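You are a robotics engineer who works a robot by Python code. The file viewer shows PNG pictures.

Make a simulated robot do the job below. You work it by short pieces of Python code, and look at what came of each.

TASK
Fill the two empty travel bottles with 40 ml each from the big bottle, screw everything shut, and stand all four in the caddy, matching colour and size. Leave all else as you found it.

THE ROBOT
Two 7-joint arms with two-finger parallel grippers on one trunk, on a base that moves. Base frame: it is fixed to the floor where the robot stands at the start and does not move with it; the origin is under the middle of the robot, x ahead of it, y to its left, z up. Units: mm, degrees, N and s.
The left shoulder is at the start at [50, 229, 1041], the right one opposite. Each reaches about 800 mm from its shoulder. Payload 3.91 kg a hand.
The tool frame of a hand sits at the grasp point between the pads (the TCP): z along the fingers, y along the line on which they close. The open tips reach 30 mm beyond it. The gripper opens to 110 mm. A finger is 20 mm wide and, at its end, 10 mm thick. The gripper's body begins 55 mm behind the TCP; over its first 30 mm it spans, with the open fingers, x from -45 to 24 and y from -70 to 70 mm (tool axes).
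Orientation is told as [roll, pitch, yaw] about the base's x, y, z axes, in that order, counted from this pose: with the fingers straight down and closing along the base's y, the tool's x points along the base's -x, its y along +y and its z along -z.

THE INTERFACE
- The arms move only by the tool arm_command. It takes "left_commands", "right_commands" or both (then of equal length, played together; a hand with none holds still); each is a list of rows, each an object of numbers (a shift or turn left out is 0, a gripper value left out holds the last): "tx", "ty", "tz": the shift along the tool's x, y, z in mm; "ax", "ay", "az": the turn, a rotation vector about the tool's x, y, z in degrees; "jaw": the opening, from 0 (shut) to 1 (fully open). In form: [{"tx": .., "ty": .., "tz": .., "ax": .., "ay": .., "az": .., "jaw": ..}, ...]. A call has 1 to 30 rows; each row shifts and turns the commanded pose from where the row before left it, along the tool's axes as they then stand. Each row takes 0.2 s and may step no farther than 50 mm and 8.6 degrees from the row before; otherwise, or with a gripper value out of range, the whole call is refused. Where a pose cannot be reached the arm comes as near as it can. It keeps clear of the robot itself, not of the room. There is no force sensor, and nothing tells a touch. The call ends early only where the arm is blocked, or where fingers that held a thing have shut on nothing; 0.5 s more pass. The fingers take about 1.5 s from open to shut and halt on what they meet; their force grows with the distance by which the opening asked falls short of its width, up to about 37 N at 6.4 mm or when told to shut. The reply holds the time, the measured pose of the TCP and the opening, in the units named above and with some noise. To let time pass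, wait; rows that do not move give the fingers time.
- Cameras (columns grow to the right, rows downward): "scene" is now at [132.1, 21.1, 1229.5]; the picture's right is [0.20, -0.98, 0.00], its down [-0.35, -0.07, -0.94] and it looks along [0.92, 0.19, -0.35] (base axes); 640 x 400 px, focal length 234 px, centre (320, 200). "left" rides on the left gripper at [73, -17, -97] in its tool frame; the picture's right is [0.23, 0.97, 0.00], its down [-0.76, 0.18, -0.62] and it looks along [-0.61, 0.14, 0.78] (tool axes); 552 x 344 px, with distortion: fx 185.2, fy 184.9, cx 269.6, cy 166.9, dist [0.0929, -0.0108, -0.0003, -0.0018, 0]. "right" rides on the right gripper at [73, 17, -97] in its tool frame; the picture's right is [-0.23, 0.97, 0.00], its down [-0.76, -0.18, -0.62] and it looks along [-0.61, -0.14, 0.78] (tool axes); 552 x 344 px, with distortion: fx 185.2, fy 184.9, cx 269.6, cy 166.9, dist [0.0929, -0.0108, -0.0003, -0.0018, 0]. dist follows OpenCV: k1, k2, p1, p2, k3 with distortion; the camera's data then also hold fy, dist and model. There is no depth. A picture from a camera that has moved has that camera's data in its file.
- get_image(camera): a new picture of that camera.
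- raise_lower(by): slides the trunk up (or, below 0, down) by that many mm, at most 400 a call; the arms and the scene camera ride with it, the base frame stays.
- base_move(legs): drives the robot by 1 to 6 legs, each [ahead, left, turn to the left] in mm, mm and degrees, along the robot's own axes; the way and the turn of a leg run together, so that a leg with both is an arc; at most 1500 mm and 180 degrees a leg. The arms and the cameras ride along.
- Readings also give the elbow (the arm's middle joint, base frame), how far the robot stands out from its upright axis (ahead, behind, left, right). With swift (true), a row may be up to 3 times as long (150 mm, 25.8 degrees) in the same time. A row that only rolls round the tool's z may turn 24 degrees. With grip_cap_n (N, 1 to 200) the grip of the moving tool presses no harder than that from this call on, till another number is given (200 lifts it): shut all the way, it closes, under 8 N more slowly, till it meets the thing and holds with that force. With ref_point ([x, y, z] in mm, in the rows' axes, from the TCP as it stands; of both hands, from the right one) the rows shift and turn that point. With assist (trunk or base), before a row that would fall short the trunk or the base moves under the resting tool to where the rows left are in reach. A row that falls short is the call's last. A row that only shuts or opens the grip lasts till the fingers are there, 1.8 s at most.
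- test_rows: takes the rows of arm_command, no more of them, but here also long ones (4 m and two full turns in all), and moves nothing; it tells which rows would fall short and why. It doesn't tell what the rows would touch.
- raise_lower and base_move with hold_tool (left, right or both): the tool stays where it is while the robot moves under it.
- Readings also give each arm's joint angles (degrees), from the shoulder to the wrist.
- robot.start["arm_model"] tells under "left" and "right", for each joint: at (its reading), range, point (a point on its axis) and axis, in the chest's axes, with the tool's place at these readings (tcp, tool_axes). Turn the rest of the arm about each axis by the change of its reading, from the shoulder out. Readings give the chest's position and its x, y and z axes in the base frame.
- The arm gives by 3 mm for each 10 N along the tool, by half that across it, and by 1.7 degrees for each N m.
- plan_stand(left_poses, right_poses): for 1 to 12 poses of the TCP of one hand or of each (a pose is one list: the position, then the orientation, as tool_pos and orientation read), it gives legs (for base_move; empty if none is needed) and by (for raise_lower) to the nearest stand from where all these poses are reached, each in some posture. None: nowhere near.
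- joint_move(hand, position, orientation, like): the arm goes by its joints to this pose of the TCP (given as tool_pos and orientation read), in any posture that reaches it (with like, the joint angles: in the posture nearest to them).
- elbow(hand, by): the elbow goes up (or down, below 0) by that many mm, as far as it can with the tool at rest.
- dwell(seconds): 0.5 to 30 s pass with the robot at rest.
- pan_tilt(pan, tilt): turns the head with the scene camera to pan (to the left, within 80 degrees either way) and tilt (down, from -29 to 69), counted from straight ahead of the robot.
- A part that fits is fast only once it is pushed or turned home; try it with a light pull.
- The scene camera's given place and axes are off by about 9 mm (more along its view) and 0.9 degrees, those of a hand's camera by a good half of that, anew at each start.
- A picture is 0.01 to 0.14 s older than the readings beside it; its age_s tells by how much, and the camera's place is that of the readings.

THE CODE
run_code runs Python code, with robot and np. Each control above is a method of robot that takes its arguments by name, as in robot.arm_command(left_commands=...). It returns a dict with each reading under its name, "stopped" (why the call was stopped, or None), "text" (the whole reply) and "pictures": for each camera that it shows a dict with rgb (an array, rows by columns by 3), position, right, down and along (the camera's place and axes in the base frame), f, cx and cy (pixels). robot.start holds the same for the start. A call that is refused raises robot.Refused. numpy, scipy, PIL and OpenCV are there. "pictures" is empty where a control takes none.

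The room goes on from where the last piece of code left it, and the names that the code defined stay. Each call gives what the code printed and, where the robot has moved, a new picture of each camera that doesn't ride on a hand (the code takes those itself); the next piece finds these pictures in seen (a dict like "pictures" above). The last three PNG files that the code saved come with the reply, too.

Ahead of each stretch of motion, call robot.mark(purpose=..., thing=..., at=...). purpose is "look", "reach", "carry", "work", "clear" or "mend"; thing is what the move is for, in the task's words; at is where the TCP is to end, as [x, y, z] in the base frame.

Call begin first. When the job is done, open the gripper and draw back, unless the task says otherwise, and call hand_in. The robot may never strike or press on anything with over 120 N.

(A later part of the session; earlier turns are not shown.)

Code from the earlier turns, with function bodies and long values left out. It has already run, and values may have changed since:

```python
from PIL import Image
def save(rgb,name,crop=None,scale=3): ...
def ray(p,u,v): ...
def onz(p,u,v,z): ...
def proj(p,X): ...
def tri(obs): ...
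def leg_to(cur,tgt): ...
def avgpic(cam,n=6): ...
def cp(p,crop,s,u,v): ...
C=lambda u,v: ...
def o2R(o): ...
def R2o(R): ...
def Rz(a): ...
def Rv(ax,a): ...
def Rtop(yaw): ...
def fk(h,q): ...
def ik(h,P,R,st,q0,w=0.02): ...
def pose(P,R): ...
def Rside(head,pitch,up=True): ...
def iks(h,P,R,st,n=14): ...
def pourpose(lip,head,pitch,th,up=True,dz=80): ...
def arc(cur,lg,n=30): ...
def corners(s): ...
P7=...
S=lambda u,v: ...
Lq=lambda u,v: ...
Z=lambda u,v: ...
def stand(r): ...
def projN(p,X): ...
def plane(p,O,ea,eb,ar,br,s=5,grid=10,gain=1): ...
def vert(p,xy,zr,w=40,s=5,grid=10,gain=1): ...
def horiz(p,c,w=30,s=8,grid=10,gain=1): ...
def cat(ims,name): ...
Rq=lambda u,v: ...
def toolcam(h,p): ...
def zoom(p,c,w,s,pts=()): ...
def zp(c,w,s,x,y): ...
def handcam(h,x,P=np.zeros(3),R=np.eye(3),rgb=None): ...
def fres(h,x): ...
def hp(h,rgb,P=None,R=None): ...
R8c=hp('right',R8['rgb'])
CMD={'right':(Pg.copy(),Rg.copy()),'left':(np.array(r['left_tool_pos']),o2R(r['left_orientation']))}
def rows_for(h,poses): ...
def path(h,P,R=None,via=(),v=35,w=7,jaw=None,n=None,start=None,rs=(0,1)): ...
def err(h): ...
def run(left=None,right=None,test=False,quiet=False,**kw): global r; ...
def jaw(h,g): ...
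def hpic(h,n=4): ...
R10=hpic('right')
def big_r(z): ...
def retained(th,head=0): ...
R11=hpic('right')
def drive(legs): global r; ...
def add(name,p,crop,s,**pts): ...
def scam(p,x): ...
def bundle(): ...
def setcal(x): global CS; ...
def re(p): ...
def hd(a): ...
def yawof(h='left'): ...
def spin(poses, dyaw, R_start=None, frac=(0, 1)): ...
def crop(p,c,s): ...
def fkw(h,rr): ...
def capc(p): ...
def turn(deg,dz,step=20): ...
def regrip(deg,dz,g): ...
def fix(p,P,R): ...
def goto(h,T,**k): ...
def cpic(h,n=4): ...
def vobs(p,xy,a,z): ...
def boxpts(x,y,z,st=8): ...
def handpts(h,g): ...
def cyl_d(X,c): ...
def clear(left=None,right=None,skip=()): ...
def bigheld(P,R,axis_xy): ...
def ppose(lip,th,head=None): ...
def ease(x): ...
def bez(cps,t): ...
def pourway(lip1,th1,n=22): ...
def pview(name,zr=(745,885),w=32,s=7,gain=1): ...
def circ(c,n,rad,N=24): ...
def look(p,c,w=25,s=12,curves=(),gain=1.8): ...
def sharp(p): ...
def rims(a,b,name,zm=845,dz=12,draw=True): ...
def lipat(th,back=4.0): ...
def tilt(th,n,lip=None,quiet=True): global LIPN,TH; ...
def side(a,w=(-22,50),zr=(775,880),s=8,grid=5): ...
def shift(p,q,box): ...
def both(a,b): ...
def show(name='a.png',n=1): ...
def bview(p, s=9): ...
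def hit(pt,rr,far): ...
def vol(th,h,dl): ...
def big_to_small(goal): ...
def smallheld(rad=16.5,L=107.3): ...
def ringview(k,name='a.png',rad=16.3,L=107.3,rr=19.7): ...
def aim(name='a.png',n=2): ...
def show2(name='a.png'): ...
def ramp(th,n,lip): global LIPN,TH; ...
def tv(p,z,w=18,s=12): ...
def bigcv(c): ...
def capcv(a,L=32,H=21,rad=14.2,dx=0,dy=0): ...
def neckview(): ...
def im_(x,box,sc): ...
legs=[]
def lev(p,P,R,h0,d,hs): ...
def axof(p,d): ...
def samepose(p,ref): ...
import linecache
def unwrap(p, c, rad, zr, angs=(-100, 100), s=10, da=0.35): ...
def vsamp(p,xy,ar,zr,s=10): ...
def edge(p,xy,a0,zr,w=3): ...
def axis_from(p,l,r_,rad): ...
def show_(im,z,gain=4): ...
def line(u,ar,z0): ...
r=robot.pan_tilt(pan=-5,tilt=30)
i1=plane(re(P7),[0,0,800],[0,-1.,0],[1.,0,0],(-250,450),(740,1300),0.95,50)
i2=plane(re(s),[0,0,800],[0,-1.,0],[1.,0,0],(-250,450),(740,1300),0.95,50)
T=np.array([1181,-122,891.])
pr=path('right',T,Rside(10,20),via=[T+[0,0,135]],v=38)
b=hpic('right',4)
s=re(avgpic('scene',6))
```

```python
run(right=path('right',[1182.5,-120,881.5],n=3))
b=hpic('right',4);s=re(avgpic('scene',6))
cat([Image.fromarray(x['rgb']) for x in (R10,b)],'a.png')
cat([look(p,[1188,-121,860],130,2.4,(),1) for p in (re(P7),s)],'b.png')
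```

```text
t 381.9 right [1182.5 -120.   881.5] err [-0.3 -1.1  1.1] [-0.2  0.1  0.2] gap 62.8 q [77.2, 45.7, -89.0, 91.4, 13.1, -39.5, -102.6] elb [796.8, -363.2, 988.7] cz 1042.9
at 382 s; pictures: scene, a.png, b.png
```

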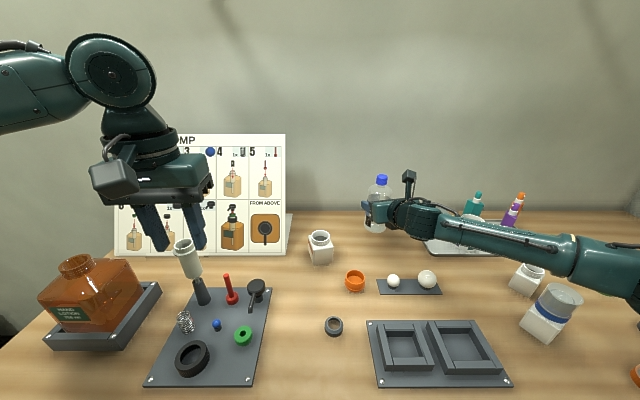

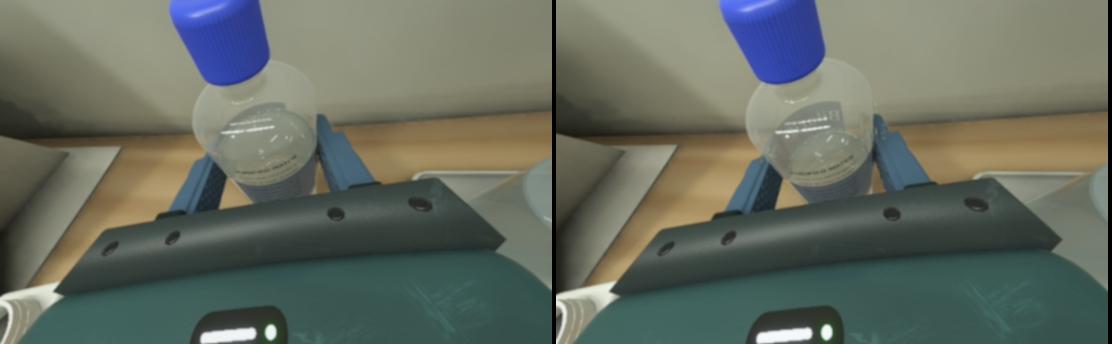

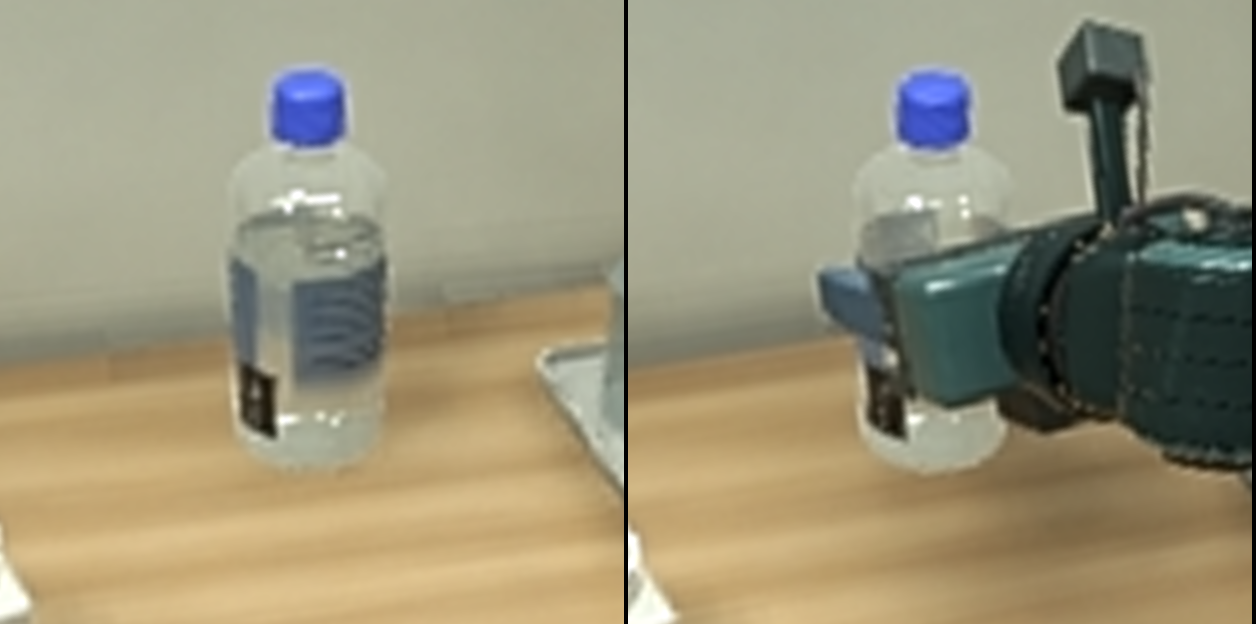

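```python
P,R=CMD['right']
E=np.array([1010,-150,990.])
pr=path('right',E,R,via=[P-115*R[:,2]],v=38)
print(run(right=pr,test=True))
robot.mark(purpose="clear",thing="big bottle",at=list(E))
run(right=jaw('right',105)+pr)
b=hpic('right',4);s=re(avgpic('scene',6))
cat([Image.fromarray(x['rgb']) for x in (R8c,b)],'a.png')
cat([look(p,[1188,-121,860],130,2.4,(),1) for p in (re(P7),s)],'b.png')
cat([plane(p,[0,0,800],[0,-1.,0],[1.,0,0],(-400,650),(740,1400),0.63,0) for p in (re(P7),s)],'c.png')
```

```text
every row is in reach
t 384.8 right [1010. -150.  990.] err [ 0.9 -0.7  1.9] [-0.3  0.3  0.3] gap 104.6 q [89.0, 71.2, -85.3, 134.4, 28.1, -59.5, -106.6] elb [694.8, -450.3, 1041.1] cz 1042.4
at 385 s; pictures: scene, a.png, b.png, c.png
```

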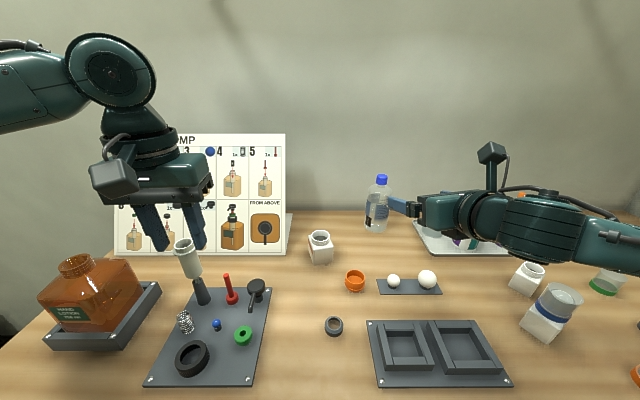

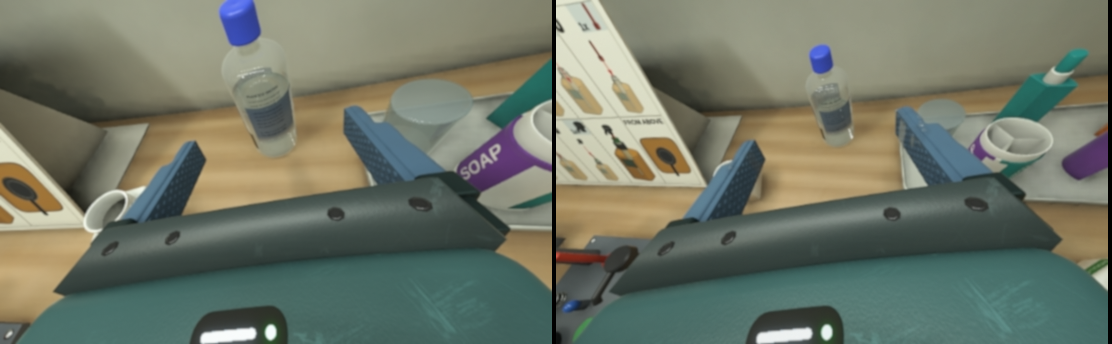

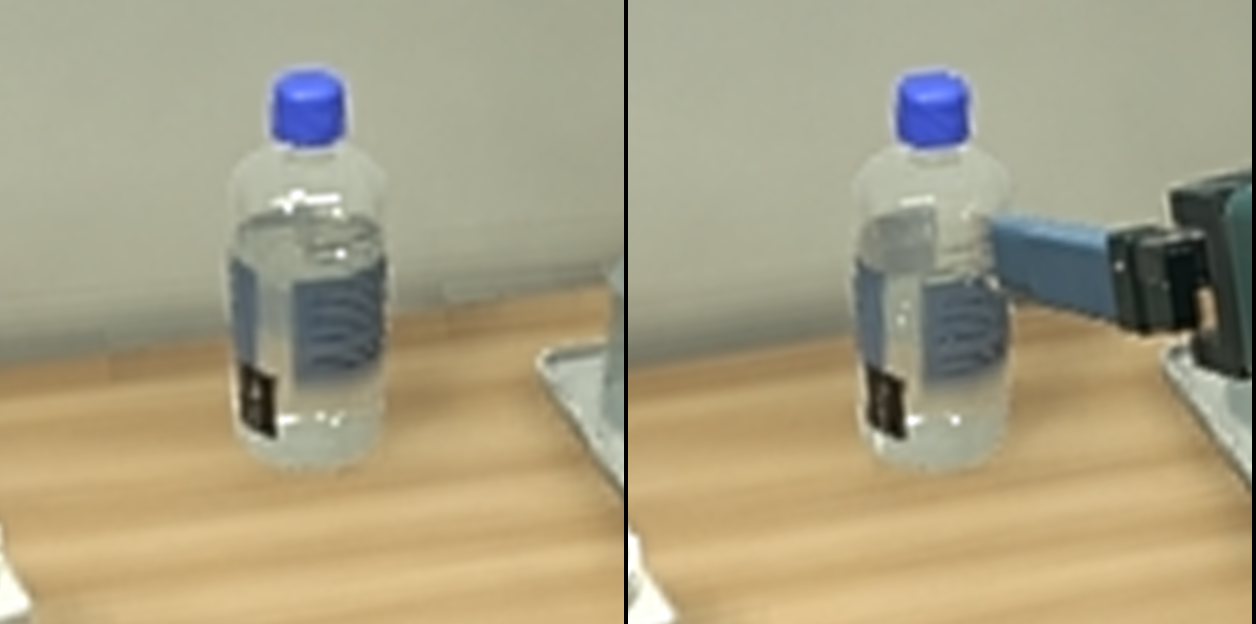

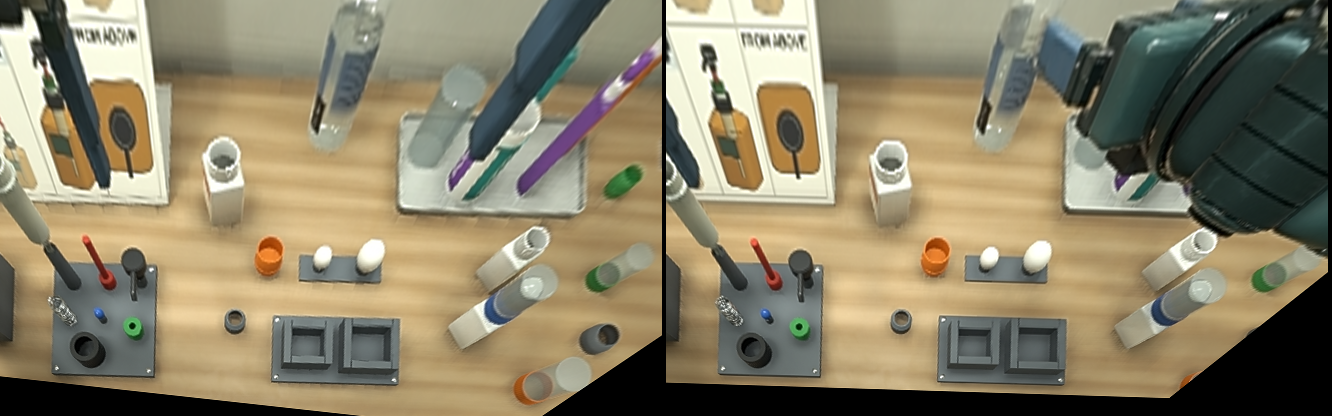

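Request:
hand_in()

```text
Handed in.
```

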